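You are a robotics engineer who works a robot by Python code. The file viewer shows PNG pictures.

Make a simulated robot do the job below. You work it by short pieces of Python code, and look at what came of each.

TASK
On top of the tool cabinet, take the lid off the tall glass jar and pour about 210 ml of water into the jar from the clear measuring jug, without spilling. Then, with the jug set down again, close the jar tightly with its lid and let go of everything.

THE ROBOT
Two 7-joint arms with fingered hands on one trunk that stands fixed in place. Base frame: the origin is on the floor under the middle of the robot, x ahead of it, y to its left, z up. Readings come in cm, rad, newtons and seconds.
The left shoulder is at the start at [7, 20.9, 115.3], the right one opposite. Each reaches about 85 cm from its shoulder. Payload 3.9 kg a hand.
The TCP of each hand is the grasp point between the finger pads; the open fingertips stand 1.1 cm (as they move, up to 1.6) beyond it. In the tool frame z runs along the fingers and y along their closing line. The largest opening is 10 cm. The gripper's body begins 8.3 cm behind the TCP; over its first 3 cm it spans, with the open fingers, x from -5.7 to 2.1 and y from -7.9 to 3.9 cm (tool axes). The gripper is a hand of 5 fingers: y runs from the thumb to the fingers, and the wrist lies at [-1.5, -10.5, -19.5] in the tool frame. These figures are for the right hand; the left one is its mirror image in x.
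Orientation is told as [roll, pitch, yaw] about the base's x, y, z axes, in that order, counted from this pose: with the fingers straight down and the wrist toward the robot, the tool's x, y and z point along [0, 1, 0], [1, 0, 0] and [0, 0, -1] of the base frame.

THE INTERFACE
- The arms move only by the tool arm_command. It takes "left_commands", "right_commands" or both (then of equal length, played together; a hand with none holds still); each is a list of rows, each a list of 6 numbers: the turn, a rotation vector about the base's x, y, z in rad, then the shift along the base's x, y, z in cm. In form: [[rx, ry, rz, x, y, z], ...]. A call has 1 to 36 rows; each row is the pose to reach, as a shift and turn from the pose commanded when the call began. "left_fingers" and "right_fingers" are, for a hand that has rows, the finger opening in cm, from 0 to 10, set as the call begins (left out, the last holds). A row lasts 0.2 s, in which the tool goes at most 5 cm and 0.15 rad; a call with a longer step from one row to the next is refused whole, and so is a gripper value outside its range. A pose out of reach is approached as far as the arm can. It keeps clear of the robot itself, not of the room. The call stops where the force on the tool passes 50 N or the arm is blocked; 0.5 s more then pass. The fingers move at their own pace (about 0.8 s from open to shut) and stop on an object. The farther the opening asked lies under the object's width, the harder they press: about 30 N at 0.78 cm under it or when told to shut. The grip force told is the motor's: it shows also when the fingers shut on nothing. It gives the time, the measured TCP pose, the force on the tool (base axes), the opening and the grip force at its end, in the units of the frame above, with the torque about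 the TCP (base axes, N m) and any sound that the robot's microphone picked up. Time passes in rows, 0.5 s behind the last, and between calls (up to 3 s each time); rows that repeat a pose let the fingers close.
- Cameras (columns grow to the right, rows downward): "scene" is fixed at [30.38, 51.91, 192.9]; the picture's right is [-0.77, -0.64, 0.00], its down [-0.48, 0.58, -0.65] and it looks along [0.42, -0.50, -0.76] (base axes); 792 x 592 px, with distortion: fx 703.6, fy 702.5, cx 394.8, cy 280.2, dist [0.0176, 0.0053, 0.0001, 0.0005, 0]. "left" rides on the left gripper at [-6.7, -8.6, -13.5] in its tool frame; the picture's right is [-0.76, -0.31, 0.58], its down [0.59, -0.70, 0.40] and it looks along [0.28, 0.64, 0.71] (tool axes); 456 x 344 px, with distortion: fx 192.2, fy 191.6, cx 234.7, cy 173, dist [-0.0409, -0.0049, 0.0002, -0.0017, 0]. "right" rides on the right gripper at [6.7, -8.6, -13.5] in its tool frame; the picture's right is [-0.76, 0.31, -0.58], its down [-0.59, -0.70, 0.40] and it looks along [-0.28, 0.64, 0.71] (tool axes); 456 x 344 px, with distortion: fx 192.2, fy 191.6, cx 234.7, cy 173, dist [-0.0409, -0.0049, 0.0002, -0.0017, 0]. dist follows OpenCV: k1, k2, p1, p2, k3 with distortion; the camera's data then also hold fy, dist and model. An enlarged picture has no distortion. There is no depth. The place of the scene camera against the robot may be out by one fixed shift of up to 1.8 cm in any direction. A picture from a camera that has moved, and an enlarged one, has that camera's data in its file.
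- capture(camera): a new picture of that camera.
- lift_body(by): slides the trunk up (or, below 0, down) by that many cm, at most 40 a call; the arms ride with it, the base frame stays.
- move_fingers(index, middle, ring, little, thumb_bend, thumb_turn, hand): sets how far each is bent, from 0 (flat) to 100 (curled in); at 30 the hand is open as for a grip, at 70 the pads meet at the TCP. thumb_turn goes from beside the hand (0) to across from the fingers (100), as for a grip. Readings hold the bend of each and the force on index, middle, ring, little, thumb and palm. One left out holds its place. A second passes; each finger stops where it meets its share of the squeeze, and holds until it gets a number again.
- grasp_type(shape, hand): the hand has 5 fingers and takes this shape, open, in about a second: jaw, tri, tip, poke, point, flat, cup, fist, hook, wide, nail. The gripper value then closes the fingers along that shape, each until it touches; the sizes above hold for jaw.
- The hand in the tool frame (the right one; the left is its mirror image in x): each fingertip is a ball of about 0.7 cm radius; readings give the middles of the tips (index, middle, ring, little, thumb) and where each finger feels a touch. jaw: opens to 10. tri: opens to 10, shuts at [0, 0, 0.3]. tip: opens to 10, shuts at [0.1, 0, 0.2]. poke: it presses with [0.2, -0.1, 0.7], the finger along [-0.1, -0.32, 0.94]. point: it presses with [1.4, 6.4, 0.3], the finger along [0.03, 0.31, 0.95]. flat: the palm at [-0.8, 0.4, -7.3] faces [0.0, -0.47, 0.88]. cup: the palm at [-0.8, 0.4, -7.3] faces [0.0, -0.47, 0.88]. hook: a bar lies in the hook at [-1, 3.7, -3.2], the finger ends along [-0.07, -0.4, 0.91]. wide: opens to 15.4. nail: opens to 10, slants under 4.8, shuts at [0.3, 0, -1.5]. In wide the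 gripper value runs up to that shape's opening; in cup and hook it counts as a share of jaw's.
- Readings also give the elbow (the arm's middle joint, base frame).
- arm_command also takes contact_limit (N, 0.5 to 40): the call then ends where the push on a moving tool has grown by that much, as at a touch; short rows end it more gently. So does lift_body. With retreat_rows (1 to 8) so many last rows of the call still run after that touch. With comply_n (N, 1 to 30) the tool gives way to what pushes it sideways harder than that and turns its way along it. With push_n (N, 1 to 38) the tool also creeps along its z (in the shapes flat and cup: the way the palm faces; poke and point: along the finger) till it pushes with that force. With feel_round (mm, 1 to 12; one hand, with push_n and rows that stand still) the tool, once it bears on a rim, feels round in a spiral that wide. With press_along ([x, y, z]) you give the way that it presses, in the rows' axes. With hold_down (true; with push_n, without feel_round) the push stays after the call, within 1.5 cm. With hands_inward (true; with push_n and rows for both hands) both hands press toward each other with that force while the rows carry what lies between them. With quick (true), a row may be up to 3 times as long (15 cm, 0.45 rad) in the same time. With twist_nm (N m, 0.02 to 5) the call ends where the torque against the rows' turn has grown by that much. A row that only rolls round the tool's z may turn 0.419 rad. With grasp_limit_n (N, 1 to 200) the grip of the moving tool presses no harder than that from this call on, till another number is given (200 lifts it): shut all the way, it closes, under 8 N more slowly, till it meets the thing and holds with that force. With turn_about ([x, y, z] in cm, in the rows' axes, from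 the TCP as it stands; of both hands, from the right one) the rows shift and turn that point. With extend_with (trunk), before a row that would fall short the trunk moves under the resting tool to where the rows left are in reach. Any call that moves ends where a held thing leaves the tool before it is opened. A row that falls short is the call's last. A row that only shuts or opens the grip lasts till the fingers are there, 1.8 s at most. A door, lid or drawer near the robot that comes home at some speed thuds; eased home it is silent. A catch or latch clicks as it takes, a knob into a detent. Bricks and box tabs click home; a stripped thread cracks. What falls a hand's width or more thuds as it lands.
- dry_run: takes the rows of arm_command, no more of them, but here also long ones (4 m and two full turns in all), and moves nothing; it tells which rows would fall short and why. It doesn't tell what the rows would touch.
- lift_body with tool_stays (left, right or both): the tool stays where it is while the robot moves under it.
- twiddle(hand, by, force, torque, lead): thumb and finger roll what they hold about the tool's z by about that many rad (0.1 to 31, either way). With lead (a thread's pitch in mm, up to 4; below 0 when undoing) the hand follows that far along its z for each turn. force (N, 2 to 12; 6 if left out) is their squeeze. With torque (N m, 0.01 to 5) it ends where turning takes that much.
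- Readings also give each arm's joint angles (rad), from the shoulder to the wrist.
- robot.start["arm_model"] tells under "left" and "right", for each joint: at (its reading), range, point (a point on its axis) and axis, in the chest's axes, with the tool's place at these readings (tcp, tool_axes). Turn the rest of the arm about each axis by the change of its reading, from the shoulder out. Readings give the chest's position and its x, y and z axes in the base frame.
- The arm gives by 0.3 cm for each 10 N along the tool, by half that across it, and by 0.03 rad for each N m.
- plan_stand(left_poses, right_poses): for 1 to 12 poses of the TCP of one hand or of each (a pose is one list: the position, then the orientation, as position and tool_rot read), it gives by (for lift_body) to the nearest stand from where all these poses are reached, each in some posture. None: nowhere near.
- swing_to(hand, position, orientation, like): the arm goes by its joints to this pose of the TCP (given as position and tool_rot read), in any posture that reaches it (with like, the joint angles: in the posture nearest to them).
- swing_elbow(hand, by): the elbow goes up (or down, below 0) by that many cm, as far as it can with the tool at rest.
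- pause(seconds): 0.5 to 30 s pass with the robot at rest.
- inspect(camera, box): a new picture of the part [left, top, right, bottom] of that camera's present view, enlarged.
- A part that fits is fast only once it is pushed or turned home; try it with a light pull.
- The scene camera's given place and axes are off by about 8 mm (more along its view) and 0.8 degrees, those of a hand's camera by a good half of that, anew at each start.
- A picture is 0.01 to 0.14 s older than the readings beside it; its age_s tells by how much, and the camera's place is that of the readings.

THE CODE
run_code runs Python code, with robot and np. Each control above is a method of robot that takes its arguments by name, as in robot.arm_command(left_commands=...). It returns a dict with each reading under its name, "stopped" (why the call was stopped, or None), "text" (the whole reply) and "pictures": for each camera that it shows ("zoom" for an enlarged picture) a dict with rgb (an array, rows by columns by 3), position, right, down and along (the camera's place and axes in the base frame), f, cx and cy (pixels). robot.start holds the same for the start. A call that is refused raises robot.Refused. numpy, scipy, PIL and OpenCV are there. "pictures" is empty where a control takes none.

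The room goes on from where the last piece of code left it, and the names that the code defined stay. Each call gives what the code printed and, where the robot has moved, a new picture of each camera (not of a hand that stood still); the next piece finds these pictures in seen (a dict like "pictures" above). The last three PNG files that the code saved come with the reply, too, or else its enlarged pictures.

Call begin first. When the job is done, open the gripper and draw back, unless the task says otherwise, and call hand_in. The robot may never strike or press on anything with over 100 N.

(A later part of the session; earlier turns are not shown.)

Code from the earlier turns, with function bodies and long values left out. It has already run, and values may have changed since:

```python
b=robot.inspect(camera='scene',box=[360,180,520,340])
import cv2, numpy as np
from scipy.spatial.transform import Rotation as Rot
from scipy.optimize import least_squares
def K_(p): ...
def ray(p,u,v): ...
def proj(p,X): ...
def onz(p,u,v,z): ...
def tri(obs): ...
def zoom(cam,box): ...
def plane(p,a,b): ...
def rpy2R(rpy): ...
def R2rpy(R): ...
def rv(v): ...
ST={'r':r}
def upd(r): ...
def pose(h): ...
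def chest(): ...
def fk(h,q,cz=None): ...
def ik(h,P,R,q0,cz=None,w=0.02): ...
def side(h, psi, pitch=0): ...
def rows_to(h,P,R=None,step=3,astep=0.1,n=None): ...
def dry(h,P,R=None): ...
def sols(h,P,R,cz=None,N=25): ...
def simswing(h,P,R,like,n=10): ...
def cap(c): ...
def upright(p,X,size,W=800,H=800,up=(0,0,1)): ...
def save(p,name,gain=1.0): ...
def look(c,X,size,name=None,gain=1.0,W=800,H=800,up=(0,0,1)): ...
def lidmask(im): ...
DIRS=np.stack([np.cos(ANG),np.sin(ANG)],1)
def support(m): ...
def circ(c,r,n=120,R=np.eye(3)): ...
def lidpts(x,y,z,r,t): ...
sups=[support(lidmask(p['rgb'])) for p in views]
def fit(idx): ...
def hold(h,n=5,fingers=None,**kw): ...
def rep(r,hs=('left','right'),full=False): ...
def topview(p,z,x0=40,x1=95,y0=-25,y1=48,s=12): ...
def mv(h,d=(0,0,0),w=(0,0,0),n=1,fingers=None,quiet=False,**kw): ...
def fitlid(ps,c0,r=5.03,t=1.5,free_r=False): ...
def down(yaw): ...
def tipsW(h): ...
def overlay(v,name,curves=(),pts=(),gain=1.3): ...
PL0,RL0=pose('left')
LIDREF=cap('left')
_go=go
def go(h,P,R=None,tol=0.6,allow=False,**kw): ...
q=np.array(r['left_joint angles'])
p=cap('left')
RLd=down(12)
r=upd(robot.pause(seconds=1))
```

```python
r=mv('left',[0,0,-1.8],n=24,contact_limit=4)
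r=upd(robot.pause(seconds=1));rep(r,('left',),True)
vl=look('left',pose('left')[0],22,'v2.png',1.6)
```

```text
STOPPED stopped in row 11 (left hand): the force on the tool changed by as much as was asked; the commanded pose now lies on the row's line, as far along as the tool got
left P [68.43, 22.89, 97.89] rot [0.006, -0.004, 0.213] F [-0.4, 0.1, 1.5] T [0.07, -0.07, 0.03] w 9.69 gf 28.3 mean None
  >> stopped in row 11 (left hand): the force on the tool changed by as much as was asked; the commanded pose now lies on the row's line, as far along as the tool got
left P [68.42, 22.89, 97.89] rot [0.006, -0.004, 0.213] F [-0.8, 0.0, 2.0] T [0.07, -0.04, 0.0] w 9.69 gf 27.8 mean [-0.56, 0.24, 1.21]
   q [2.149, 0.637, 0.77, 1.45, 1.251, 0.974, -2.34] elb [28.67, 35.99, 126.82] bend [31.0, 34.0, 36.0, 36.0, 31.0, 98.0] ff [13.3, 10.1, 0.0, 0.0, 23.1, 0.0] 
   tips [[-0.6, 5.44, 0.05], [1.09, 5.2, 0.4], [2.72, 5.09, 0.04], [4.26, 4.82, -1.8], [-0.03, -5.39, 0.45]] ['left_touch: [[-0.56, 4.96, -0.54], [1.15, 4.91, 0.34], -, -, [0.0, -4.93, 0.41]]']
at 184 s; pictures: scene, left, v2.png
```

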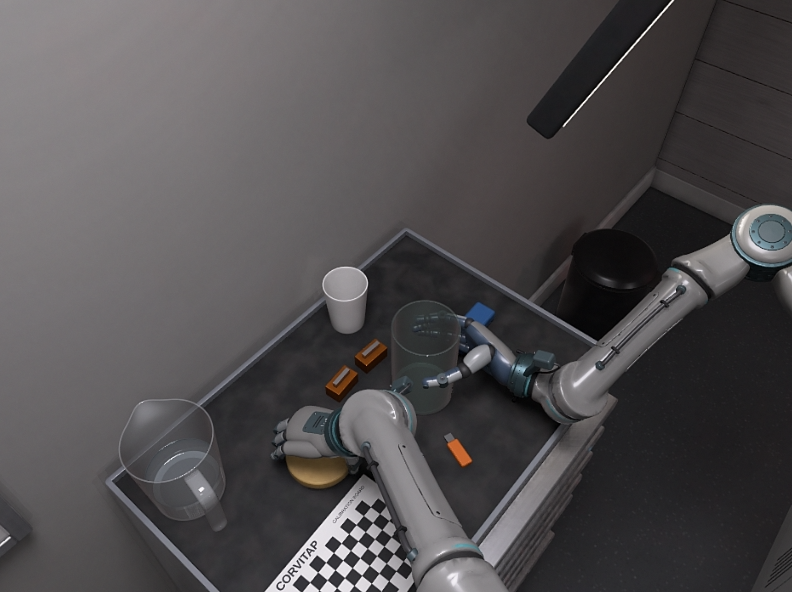

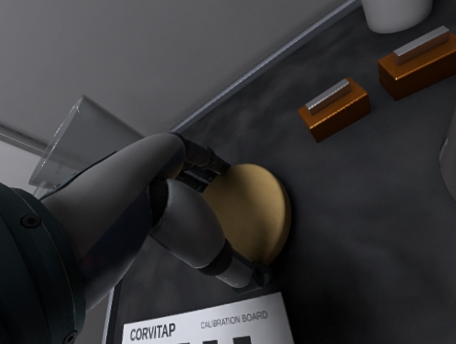

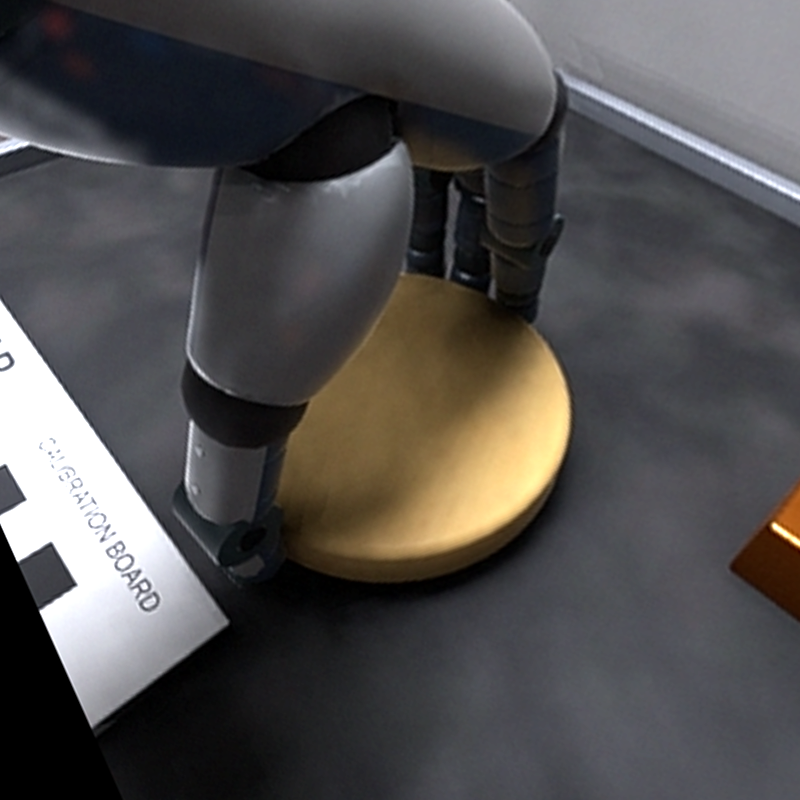

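```python
PLID,RLID=pose('left')
r=hold('left',5,11.3);rep(r,('left',),True)
vl=look('left',pose('left')[0],22,'v2.png',1.6)
r=mv('left',[0,0,4],n=5)
r=go('left',[62,25,120],down(12),step=2)
TZ=96.0
```

```text
left P [68.42, 22.89, 97.85] rot [0.004, -0.002, 0.212] F [-0.5, -0.2, 0.2] T [-0.03, 0.02, 0.05] w 11.31 gf 0.2 mean [0.21, -0.01, 0.22]
   q [2.149, 0.637, 0.771, 1.449, 1.255, 0.974, -2.342] elb [28.52, 36.35, 126.71] bend [27.0, 27.0, 26.0, 22.0, 5.0, 99.0] ff [0.0, 0.0, 0.0, 0.0, 0.1, 0.0] 
   tips [[-0.64, 6.2, -0.43], [1.27, 6.34, 0.02], [2.63, 6.33, -0.5], [4.31, 5.85, -2.52], [0.03, -6.55, 0.0]] []
left P [68.31, 22.92, 102.08] rot [0.002, -0.002, 0.213] F [-0.7, 0.3, -0.5] T [0.01, -0.01, 0.01] w 11.31 gf 0.2 mean None
left P [62.06, 25.07, 119.88] rot [-0.001, 0.0, 0.206] F [0.6, 0.7, -0.4] T [0.01, 0.04, -0.04] w 11.31 gf 0.1 mean None
at 190 s; pictures: scene, left, v2.png
```

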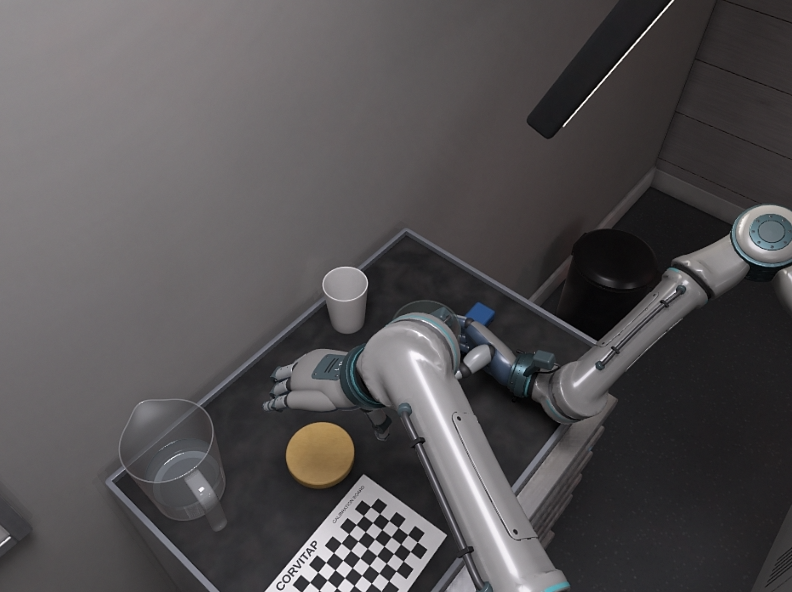

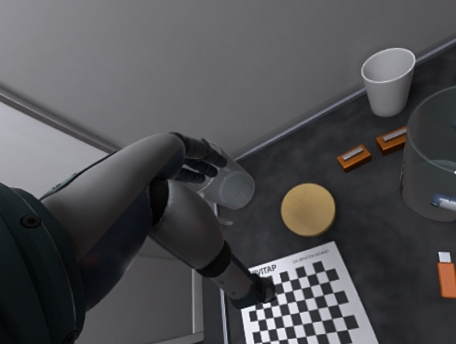

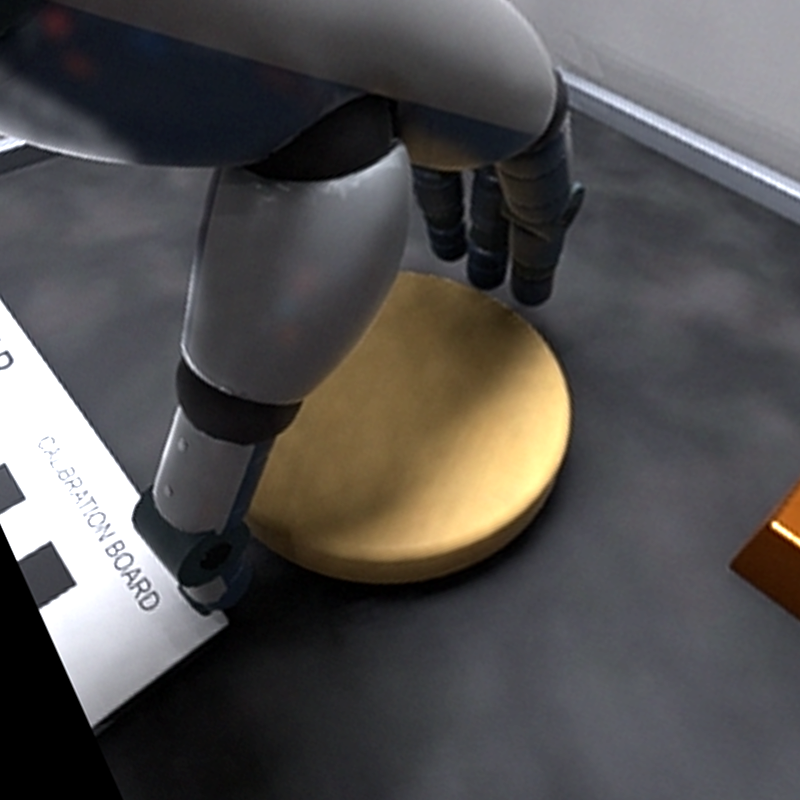

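```python
r=upd(robot.grasp_type(shape='jaw',hand='left'))
Rs=side('left',-15,10)
def simpath(h,poses,n=8,q=None,cz=None,show=True):
    q=np.array(ST['r'][h+'_joint angles']) if q is None else q
    p0,Ra,_=fk(h,q,cz)
    for P,R in poses:
        w=Rot.from_matrix(R@Ra.T).as_rotvec()
        for s in np.arange(1,n+1)/n:
            q,e=ik(h,p0+(np.array(P)-p0)*s,rv(w*s)@Ra,q,cz,w=0.05);pts=fk(h,q,cz)[2]
            if show:print(q,'e%.2f'%e,'elb',pts[3],'wr',pts[5])
        p0,Ra=np.array(P,float),R
    return q
q=simpath('left',[([62,38,116],Rs)]);dry('left',[62,38,116],Rs)
```

```text
[ 2.62  0.86  0.8   1.6   1.34  1.29 -2.52] e0.00 elb [ 18.92  41.36 131.96] wr [ 49.14  27.16 137.38]
[ 2.65  1.    0.79  1.72  1.21  1.2  -2.26] e0.00 elb [ 16.92  44.12 129.48] wr [ 46.88  29.44 135.03]
[ 2.67  1.15  0.77  1.84  1.04  1.14 -1.99] e0.00 elb [ 15.14  46.32 126.55] wr [ 44.84  31.21 132.35]
[ 2.66  1.28  0.77  1.94  0.84  1.1  -1.73] e0.00 elb [ 13.63  47.91 123.43] wr [ 43.1   32.45 129.46]
[ 2.64  1.39  0.76  2.02  0.62  1.07 -1.45] e0.00 elb [ 12.37  48.88 120.57] wr [ 41.74  33.19 126.45]
[ 2.6   1.47  0.75  2.08  0.39  1.07 -1.16] e0.00 elb [ 11.42  49.37 118.4 ] wr [ 40.83  33.46 123.45]
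[ 2.55  1.51  0.73  2.12  0.15  1.1  -0.85] e0.00 elb [ 10.92  49.55 117.16] wr [ 40.4   33.33 120.57]
[ 2.5   1.51  0.7   2.13 -0.07  1.18 -0.54] e0.00 elb [ 11.07  49.55 116.93] wr [ 40.48  32.88 117.92]
every row is in reach
left fingertips at the last pose, as now bent (base frame): [[63.6, 43.3, 116.6], [63.6, 43.4, 114.9], [63.1, 43.6, 113.3], [60.7, 43.8, 112.0], [60.8, 32.2, 115.9]]
at 191 s; pictures: scene, left
```

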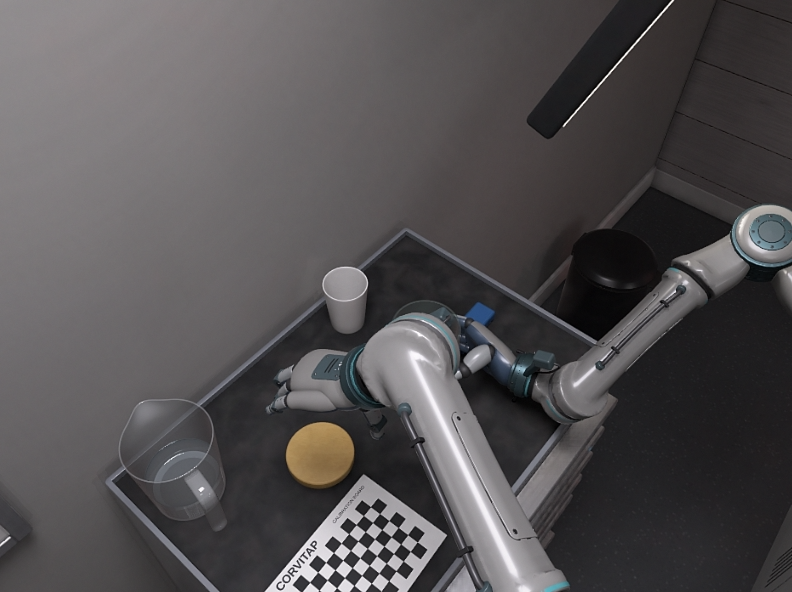

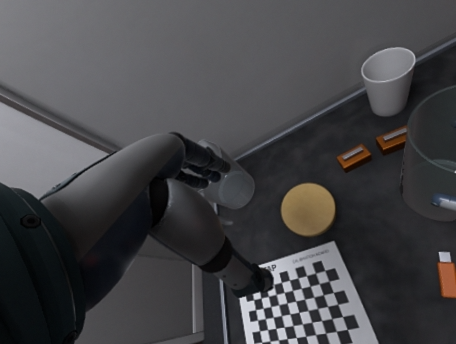

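```python
r=go('left',[62,38,116],Rs,step=2,astep=0.08)
JC=np.array([79,37.5,104.])
jr=look('right',JC,22,'v1.png',1.3);jl=look('left',JC,24,'v2.png',1.4);js=look('scene',JC,24,'v3.png',1.4)
```

```text
left P [62.08, 37.99, 116.02] rot [-1.396, -0.003, 1.308] F [0.1, 0.5, 0.3] T [0.02, 0.03, -0.05] w 9.88 gf 0.1 mean None
at 195 s; pictures: scene, left, v1.png, v2.png, v3.png
```

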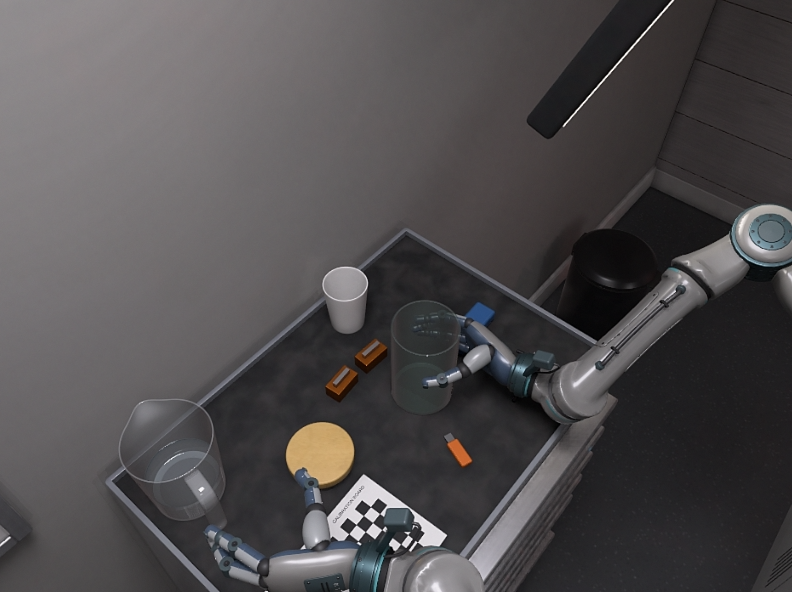

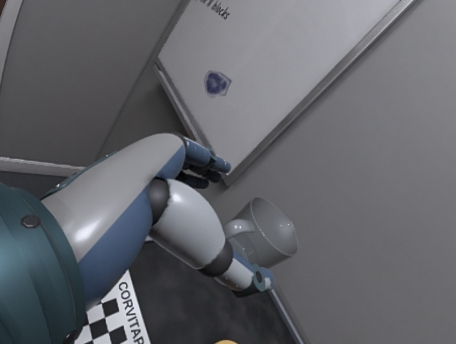

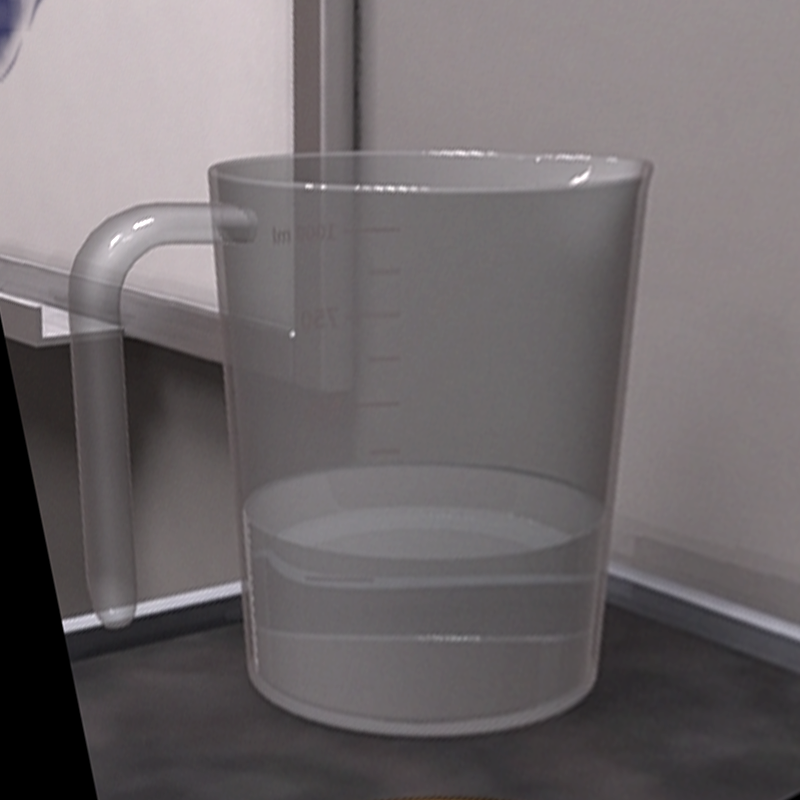

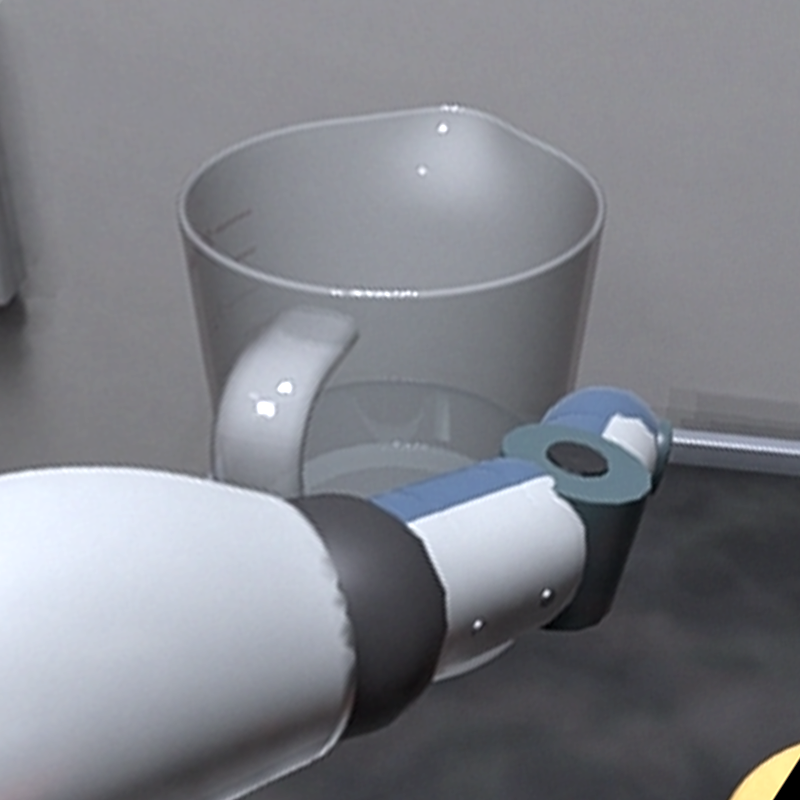

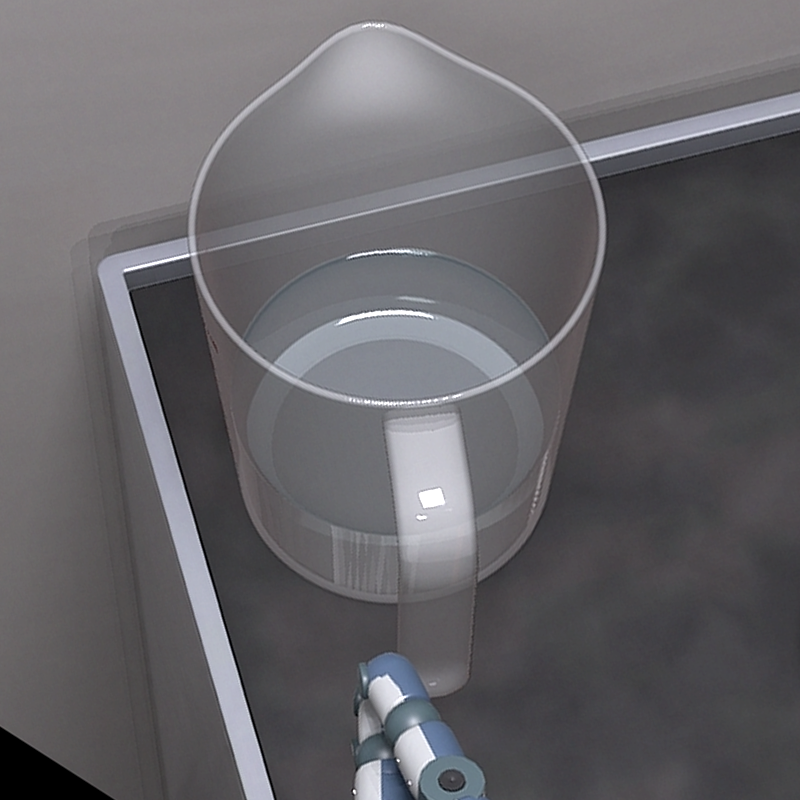

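```python
from scipy.spatial import cKDTree
ls=look('scene',[68.4,22.9,98],16); lsup=support(lidmask(ls['rgb']))
bz=b['pictures']['zoom']
def shifted(p,d): q=dict(p);q['position']=np.array(p['position'])+d;return q
def fsc(d):
    return np.r_[((proj(shifted(ls,d),lidpts(68.45,22.95,98.4,4.93,1.5))@DIRS.T).max(0)-lsup)/ls['f']*100,((proj(shifted(bz,d),lidpts(76.2,-12.9,113.85,4.93,1.5))@DIRS.T).max(0)-sups[0])/bz['f']*100]
s=least_squares(fsc,[0,0,0]);DSC=s.x;print('scene shift',DSC,np.sqrt(np.mean(s.fun**2)))
def jugmodel(a):
    cx,cy,H,r0,r1,sp,th=a[:7]
    t=np.linspace(-np.pi,np.pi,721);rr=r1+sp*np.exp(-(t/0.33)**2)
    rim=np.stack([cx+rr*np.cos(t+th),cy+rr*np.sin(t+th),0*t+TZ+H],1)
    return rim,circ([cx,cy,TZ+0.1],r0,721),rim[360]
obs=[(jr,[(209,168),(420,190),(430,152),(300,186),(560,186),(300,155)],[(420,737),(248,680),(598,680),(320,724),(520,725)],None),
     (jl,[(179,212),(605,207),(385,294),(250,272),(530,271),(240,143)],[],(455,106)),
     (js,[(190,245),(605,228),(400,403),(260,362),(540,355),(235,125),(545,115)],[(390,603),(290,570),(510,560)],(375,24))]
def fj(a):
    rim,bot,tip=jugmodel(a);out=[]
    for i,(p,rp,bp,tp) in enumerate(obs):
        d=a[7+3*i:10+3*i];pp=shifted(p,d+(DSC if i==2 else 0));k=np.linalg.norm(p['position']-JC)/p['f']
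        out+=list(cKDTree(proj(pp,rim)).query(rp)[0]*k)
        if bp:out+=list(cKDTree(proj(pp,bot)).query(bp)[0]*k)
        if tp:out+=list((proj(pp,tip)[0]-tp)*k)
        out+=list(d*0.15)
    return np.array(out)
s=least_squares(fj,[81,37,14.5,4.7,5.7,1.3,-0.17]+[0]*9,diff_step=None,x_scale=1);JM=s.x;print(JM,np.sqrt(np.mean(s.fun**2)))
P3=[shifted(jr,JM[7:10]),shifted(jl,JM[10:13]),shifted(js,JM[13:16]+DSC)]
th=JM[6];ex=np.array([np.cos(th),np.sin(th),0]);ey=np.array([-np.sin(th),np.cos(th),0]);C0=np.array([JM[0],JM[1],TZ])
def onplane(p,u,v):
    o,d=ray(p,u,v);X=o+d*((C0-o)@ey)/(d@ey);return np.array([(X-C0)@ex,(X-C0)[2]])
for nm,uv in dict(tip=(115,626),low=(110,590),mid=(102,450),up=(96,310),bend=(115,240),top=(170,222),att=(235,222)).items():print(nm,onplane(P3[0],*uv))
X,res=tri([(P3[0],115,622),(P3[2],435,685)]);print('handle end',X,res,(X-C0)@ex,(X-C0)@ey)
X,res=tri([(P3[0],237,218),(P3[1],318,320),(P3[2],422,418)]);print('attach',X,res,(X-C0)@ex,(X-C0)@ey)
print('handle width',78/js['f']*np.linalg.norm(js['position']-[71,39,107]),88/jl['f']*np.linalg.norm(jl['position']-[72,39,107]),'oblique',52/jr['f']*np.linalg.norm(jr['position']-[72,39,104]))
```

```text
scene shift [-1.03  1.12 -0.01] 0.07875907428441438
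[80.06 37.91 14.39  5.06  5.9   1.16 -0.18  0.12  0.25  0.12 -0.13 -0.06  0.19  0.01 -0.19  0.04] 0.052914696756092464
tip [-9.18  2.87]
low [-9.28  3.88]
mid [-9.35  7.64]
up [-9.37 11.25]
bend [-8.81 12.98]
top [-7.34 13.35]
att [-5.56 13.25]
handle end [70.93 39.41 99.02] [0.03, 0.03] -9.245035001133957 -0.12570917334573706
attach [ 74.48  38.82 109.33] [0.11, 0.04, 0.12] -5.650138846220816 -0.08404257245287534
handle width 2.1924543214458514 2.1407648180702186 oblique 1.352238671967877
at 195 s; pictures: 158_zoom.png
```

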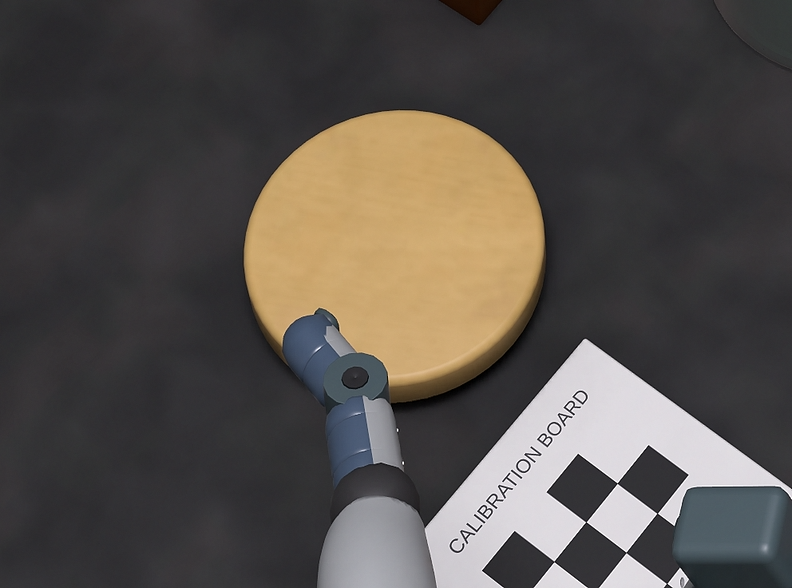

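```python
r=go('left',[64,28,122],side('left',-15,0),step=2)
r=upd(robot.grasp_type(shape='hook',hand='left'));rep(r,('left',),True)
def toolgrid(v,h,x=-0.6,gain=1.4):
    p,R=pose(h);im=np.clip(v['rgb']*gain,0,255).astype('u1').copy()
    for y in range(-8,10,2):
        for z in range(-12,5,2):
            u=proj(v,p+R@[x,y,z])[0];cv2.circle(im,(int(u[0]),int(u[1])),3 if (y,z)==(0,0) else 1,(0,255,0),-1)
    for X in tipsW(h):
        u=proj(v,X)[0];cv2.circle(im,(int(u[0]),int(u[1])),4,(255,0,0),1)
    return im
ims=[]
for w in (10,7,4,0):
    r=hold('left',6,w,grasp_limit_n=15);print(w);rep(r,('left',),True)
    p,R=pose('left');v=look('scene',p+R@[0,2,-4]-DSC,18,W=500,H=500);ims.append(toolgrid(shifted(v,DSC),'left'))
save(np.vstack([np.hstack(ims[:2]),np.hstack(ims[2:])]),'v1.png')
```

```text
left P [63.88, 27.93, 121.86] rot [-1.573, 0.0, 1.309] F [0.0, -0.6, -0.1] T [-0.03, -0.02, 0.01] w 9.88 gf 0.1 mean None
left P [63.88, 27.92, 121.84] rot [-1.573, -0.001, 1.309] F [0.1, -0.3, -0.9] T [0.01, 0.05, -0.01] w 3.99 gf 0.1 mean None
   q [2.431, 1.115, 0.78, 2.128, -0.185, 1.463, -0.246] elb [17.78, 45.92, 125.08] bend [47.0, 40.0, 43.0, 55.0, 71.0, 14.0] ff [0.0, 0.0, 0.0, 0.0, 0.0, 0.0] 
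   tips [[-0.78, 4.21, -0.86], [1.13, 4.59, -0.35], [2.88, 4.3, -0.66], [4.85, 3.14, -2.18], [-4.88, 4.95, -4.0]] []
10
left P [63.88, 27.92, 121.84] rot [-1.573, -0.001, 1.309] F [-0.2, -0.2, 0.1] T [0.02, -0.02, -0.02] w 3.99 gf 0.0 mean [-0.18, 0.05, 0.05]
   q [2.431, 1.115, 0.78, 2.128, -0.185, 1.463, -0.246] elb [17.78, 45.92, 125.08] bend [48.0, 41.0, 47.0, 58.0, 71.0, 14.0] ff [0.1, 0.0, 0.0, 0.1, 0.0, 0.0] 
   tips [[-0.77, 4.06, -0.9], [1.08, 4.56, -0.37], [2.85, 3.86, -0.79], [4.76, 2.96, -2.26], [-4.98, 4.78, -3.87]] []
7
left P [63.88, 27.92, 121.84] rot [-1.573, -0.001, 1.309] F [0.2, 0.0, -0.5] T [0.0, 0.03, 0.06] w 2.82 gf 0.0 mean [-0.1, -0.04, 0.03]
   q [2.431, 1.115, 0.78, 2.128, -0.185, 1.463, -0.246] elb [17.78, 45.92, 125.08] bend [69.0, 60.0, 66.0, 73.0, 71.0, 13.0] ff [0.0, 0.0, 0.0, 0.0, 0.0, 0.0] 
   tips [[-0.87, 2.23, -1.29], [1.17, 2.6, -0.73], [2.78, 2.0, -1.3], [4.52, 1.43, -2.73], [-4.98, 4.78, -3.87]] []
4
left P [63.88, 27.93, 121.84] rot [-1.573, -0.001, 1.309] F [-0.5, 0.8, -0.2] T [0.04, 0.01, 0.04] w 1.65 gf 0.2 mean [-0.12, -0.07, -0.04]
   q [2.431, 1.115, 0.78, 2.128, -0.185, 1.463, -0.246] elb [17.78, 45.92, 125.08] bend [79.0, 76.0, 78.0, 81.0, 70.0, 13.0] ff [0.1, 0.0, 0.0, 0.1, 0.0, 0.0] 
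   tips [[-0.68, 0.75, -2.09], [1.01, 0.91, -1.68], [2.69, 0.41, -2.15], [4.43, 0.06, -3.38], [-4.95, 4.8, -3.89]] []
0
left P [63.88, 27.92, 121.85] rot [-1.573, -0.001, 1.309] F [-0.4, 0.3, 1.0] T [0.01, 0.0, 0.03] w 0.06 gf 14.9 mean [-0.04, -0.05, -0.08]
   q [2.431, 1.115, 0.78, 2.128, -0.185, 1.463, -0.246] elb [17.78, 45.92, 125.08] bend [99.0, 97.0, 95.0, 93.0, 77.0, 13.0] ff [0.1, 0.0, 0.0, 0.0, 0.0, 0.0] 
   tips [[-0.56, -1.12, -4.57], [0.98, -1.2, -4.38], [2.58, -1.32, -4.68], [4.28, -1.07, -4.71], [-3.97, 5.28, -4.15]] []
at 207 s; pictures: scene, left, v1.png
```

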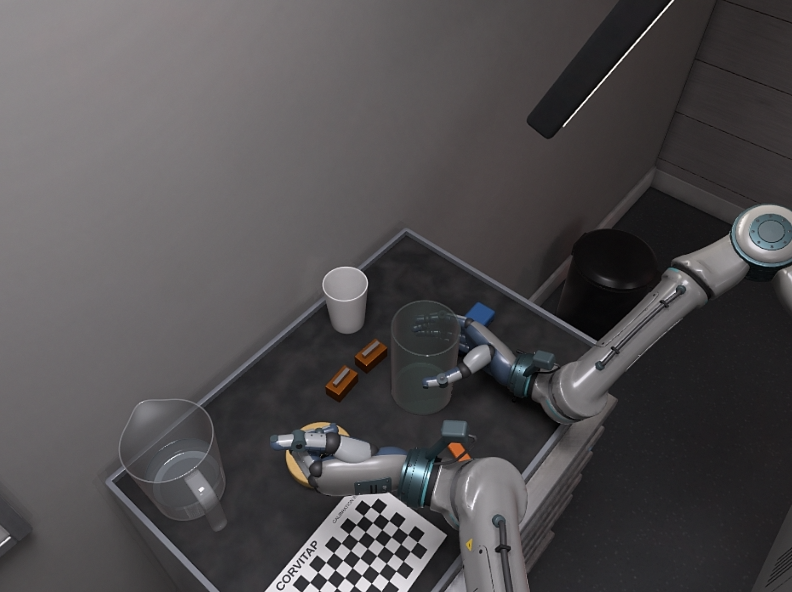

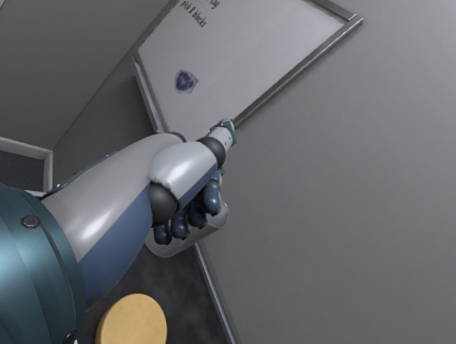

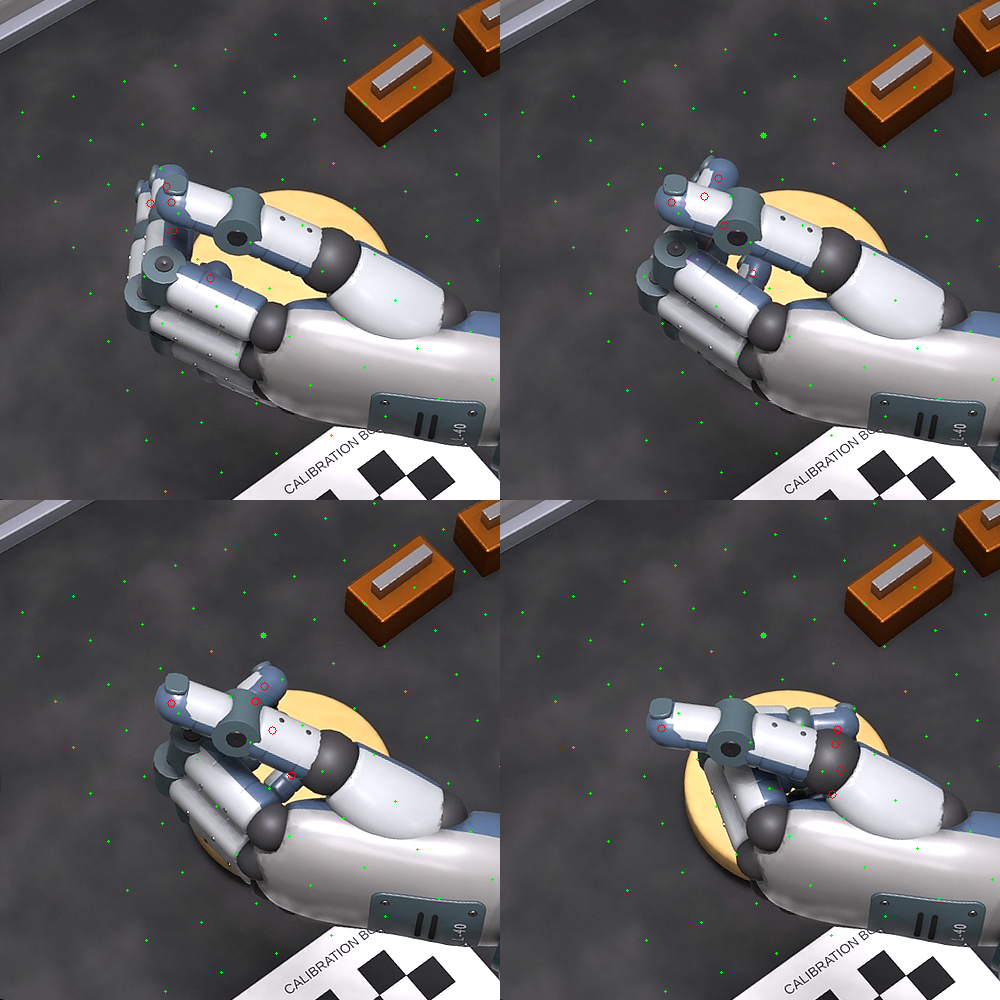

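```python
def planeview(v,h,x=-0.7,y0=-6,y1=9,z0=-11,z1=3,s=33,gain=1.3,poly=None):
    p,R=pose(h);W=int((y1-y0)*s);H=int((z1-z0)*s);uu,vv=np.meshgrid(np.arange(W),np.arange(H))
    X=np.stack([0*uu+x,y1-uu/s,z1-vv/s],-1).reshape(-1,3)@R.T+p;m=proj(v,X).reshape(H,W,2).astype('f4')
    im=np.clip(cv2.remap(v['rgb'],m[...,0],m[...,1],cv2.INTER_CUBIC)*gain,0,255).astype('u1').copy()
    f=lambda y,z:(int((y1-y)*s),int((z1-z)*s))
    for y in range(y0,y1+1):
        for z in range(z0,z1+1):cv2.circle(im,f(y,z),2 if y%2==0 and z%2==0 else 0,(0,255,0),-1)
        if y%2==0:cv2.putText(im,str(y),(f(y,0)[0],H-3),0,0.45,(255,255,0))
    for z in range(z0,z1+1):
        if z%2==0:cv2.putText(im,str(z),(2,f(0,z)[1]),0,0.45,(255,255,0))
    t=ST['r'][h+'_fingertips'][0];cv2.circle(im,f(t[1],t[2]),int(0.7*s),(255,0,0),1)
    if poly is not None:
        for pl in poly:cv2.polylines(im,[np.array([f(*q) for q in pl])],True,(255,0,255),1)
    return im
ims=[]
def snap():
    p,R=pose('left');v=look('scene',p+R@[0,1.5,-4]-DSC,24);ims.append(planeview(shifted(v,DSC),'left'))
for w in (2,5,8,10):
    r=hold('left',6,w);r=upd(robot.move_fingers(hand='left',thumb_bend=0,thumb_turn=0));print(w,r['left_bend'],r['left_fingertips']);snap()
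save(np.vstack([np.hstack(ims[:2]),np.hstack(ims[2:])]),'v1.png')
ims=[]
for bd in (10,40,70,88):
    r=upd(robot.move_fingers(hand='left',index=bd,middle=bd,ring=bd,little=bd));r=upd(robot.pause(seconds=0.5));print(bd,r['left_bend'],r['left_fingertips']);snap()
save(np.vstack([np.hstack(ims[:2]),np.hstack(ims[2:])]),'v2.png')
```

```text
2 [87.0, 85.0, 85.0, 88.0, 78.0, 8.0] [[-0.53, -0.2, -3.04], [1.03, -0.11, -2.63], [2.55, -0.58, -3.06], [4.29, -0.65, -4.15], [-8.89, 1.65, -5.46]]
5 [76.0, 73.0, 75.0, 79.0, 78.0, 8.0] [[-0.67, 1.17, -1.84], [1.01, 1.4, -1.35], [2.71, 0.86, -1.74], [4.39, 0.39, -3.07], [-8.91, 1.66, -5.49]]
8 [62.0, 54.0, 59.0, 70.0, 75.0, 8.0] [[-0.8, 2.81, -1.16], [1.0, 3.05, -0.53], [2.84, 2.59, -1.05], [4.62, 1.84, -2.48], [-8.94, 1.77, -5.6]]
10 [49.0, 41.0, 47.0, 58.0, 78.0, 8.0] [[-0.78, 4.03, -0.9], [0.99, 4.49, -0.24], [2.94, 3.92, -0.79], [4.75, 2.8, -2.29], [-8.93, 1.67, -5.5]]
10 [32.0, 22.0, 31.0, 39.0, 7.0, 7.0] [[-0.79, 5.77, -0.68], [1.15, 7.12, -0.4], [2.91, 5.95, -0.62], [4.89, 4.68, -2.2], [-10.66, -4.18, -8.56]]
40 [44.0, 40.0, 40.0, 51.0, 7.0, 4.0] [[-0.63, 4.14, 0.21], [1.15, 4.47, 0.38], [2.71, 4.53, -0.02], [4.6, 3.51, -1.4], [-10.79, -4.15, -8.54]]
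70 [59.0, 62.0, 67.0, 64.0, 7.0, 4.0] [[-0.7, 1.8, 0.39], [1.25, 1.54, 0.65], [2.83, 1.12, 0.12], [5.21, 1.46, -1.23], [-10.84, -4.19, -8.75]]
88 [75.0, 84.0, 84.0, 81.0, 7.0, 4.0] [[-0.57, -0.06, -0.17], [0.86, -1.38, -1.48], [2.44, -1.54, -1.79], [4.13, -1.0, -2.06], [-10.84, -4.19, -8.75]]
at 226 s; pictures: scene, left, v1.png, v2.png
```

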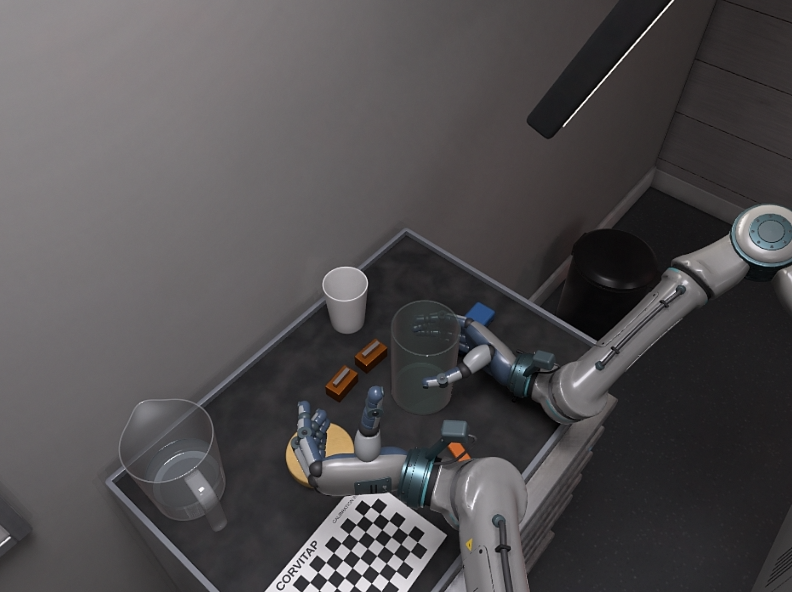

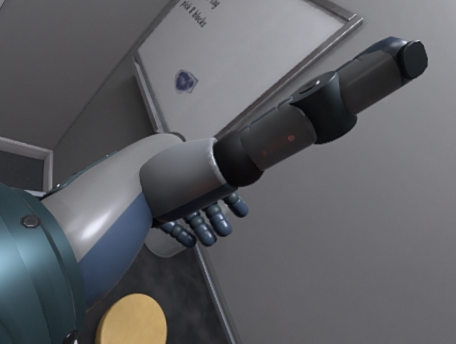

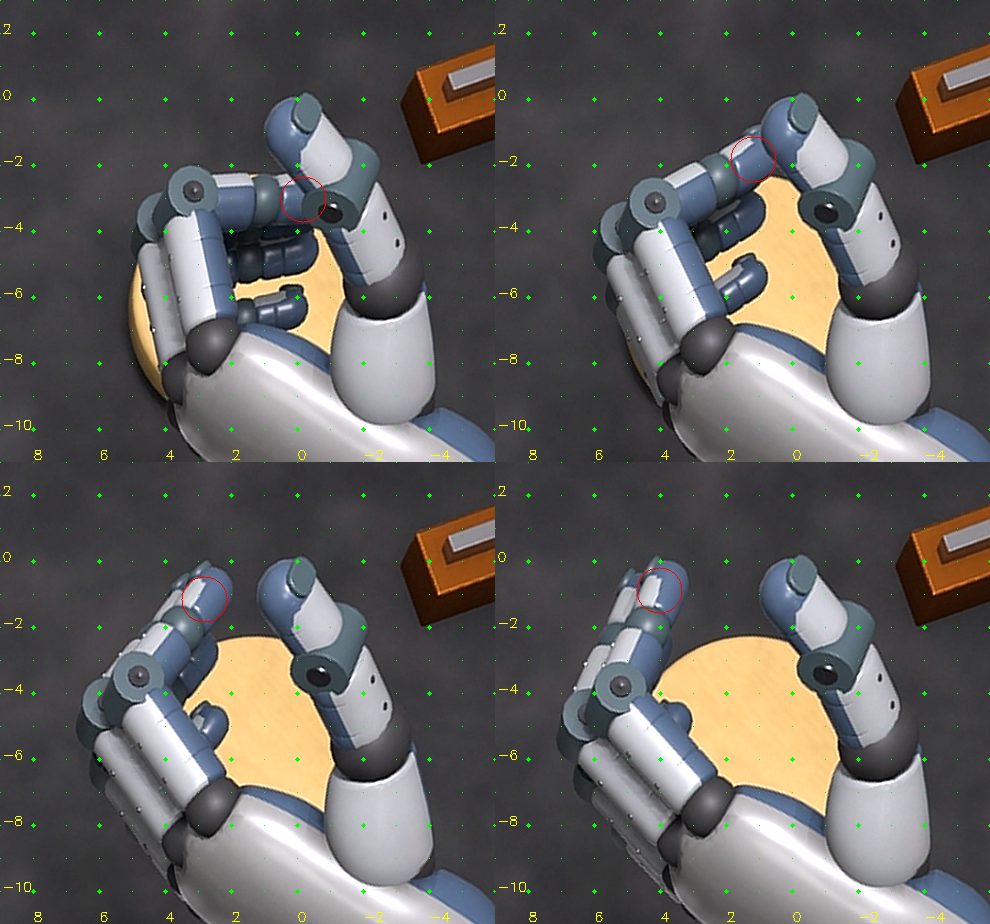

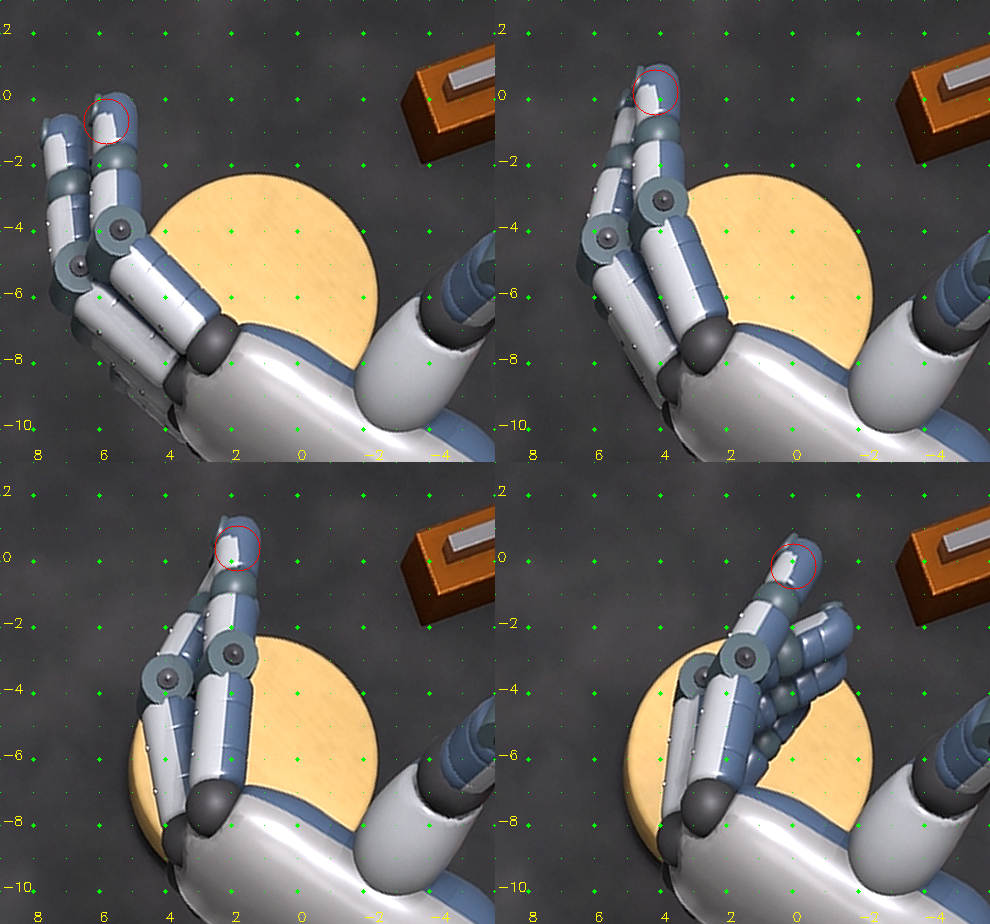

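```python
ims=[]
r=upd(robot.move_fingers(hand='left',index=100,middle=100,ring=100,little=100));r=upd(robot.pause(seconds=1));print(100,r['left_bend'],r['left_fingertips'],r['left_finger forces']);snap()
r=upd(robot.grasp_type(shape='fist',hand='left'));r=upd(robot.pause(seconds=0.5));print('fist',r['left_bend'],r['left_fingertips'],r['left_finger forces']);snap()
r=upd(robot.grasp_type(shape='jaw',hand='left'));r=hold('left',6,2.1);print('jaw2.1',r['left_bend'],r['left_fingertips']);snap()
r=upd(robot.move_fingers(hand='left',index=0,middle=0,ring=0,little=0));r=upd(robot.pause(seconds=0.5))
for tb in (70,85,100):
    r=upd(robot.move_fingers(hand='left',thumb_bend=tb,thumb_turn=100));print('thumb',tb,r['left_bend'],r['left_fingertips'][4])
snap()
for tt in (80,60,40,20):
  for tb in (100,70,40):
    r=upd(robot.move_fingers(hand='left',thumb_bend=tb,thumb_turn=tt));print('thumb',tb,tt,r['left_bend'][4:],r['left_fingertips'][4])
save(np.vstack([np.hstack(ims[:2]),np.hstack(ims[2:])]),'v1.png')
```

```text
100 [83.0, 98.0, 98.0, 92.0, 7.0, 8.0] [[-0.55, -1.13, -1.34], [0.84, -2.0, -4.07], [2.25, -2.38, -4.55], [4.08, -2.22, -3.91], [-10.73, -3.68, -8.33]] [0.0, 0.1, 0.0, 0.1, 0.0, 0.1]
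fist [100.0, 100.0, 99.0, 99.0, 89.0, 82.0] [[-0.45, -1.72, -4.5], [1.04, -1.93, -4.45], [2.33, -2.22, -4.77], [3.38, -1.96, -5.33], [-2.07, 1.65, -1.78]] [0.0, 0.0, 0.1, 0.1, 0.0, 0.1]
jaw2.1 [63.0, 62.0, 61.0, 61.0, 62.0, 100.0] [[-0.55, 1.71, 0.3], [1.12, 1.79, 0.41], [2.77, 1.95, 0.05], [4.33, 2.0, -1.1], [0.08, -1.84, 0.25]]
thumb 70 [23.0, 1.0, 1.0, 9.0, 41.0, 100.0] [-0.07, -0.82, 0.02]
thumb 85 [13.0, 0.0, 1.0, 0.0, 40.0, 81.0] [-0.72, 0.61, -0.24]
thumb 100 [0.0, 0.0, 0.0, 0.0, 39.0, 74.0] [-1.15, 1.85, -0.98]
thumb 100 80 [39.0, 64.0] [-1.88, 1.49, -0.87]
thumb 70 80 [80.0, 60.0] [-3.17, -0.96, 0.2]
thumb 40 80 [70.0, 88.0] [-3.08, -4.08, 0.4]
thumb 100 60 [78.0, 46.0] [-4.32, 0.88, -0.7]
thumb 70 60 [70.0, 43.0] [-5.44, -1.18, -0.49]
thumb 40 60 [70.0, 43.0] [-5.63, -2.22, -0.5]
thumb 100 40 [88.0, 28.0] [-4.98, 1.67, -1.78]
thumb 70 40 [82.0, 23.0] [-6.85, -0.31, -2.03]
thumb 40 40 [63.0, 26.0] [-7.8, -3.07, -2.29]
thumb 100 20 [94.0, 23.0] [-4.5, 3.41, -4.27]
thumb 70 20 [44.0, 22.0] [-7.46, 0.88, -3.86]
thumb 40 20 [38.0, 21.0] [-9.31, -2.77, -4.77]
at 255 s; pictures: scene, left, v1.png
```

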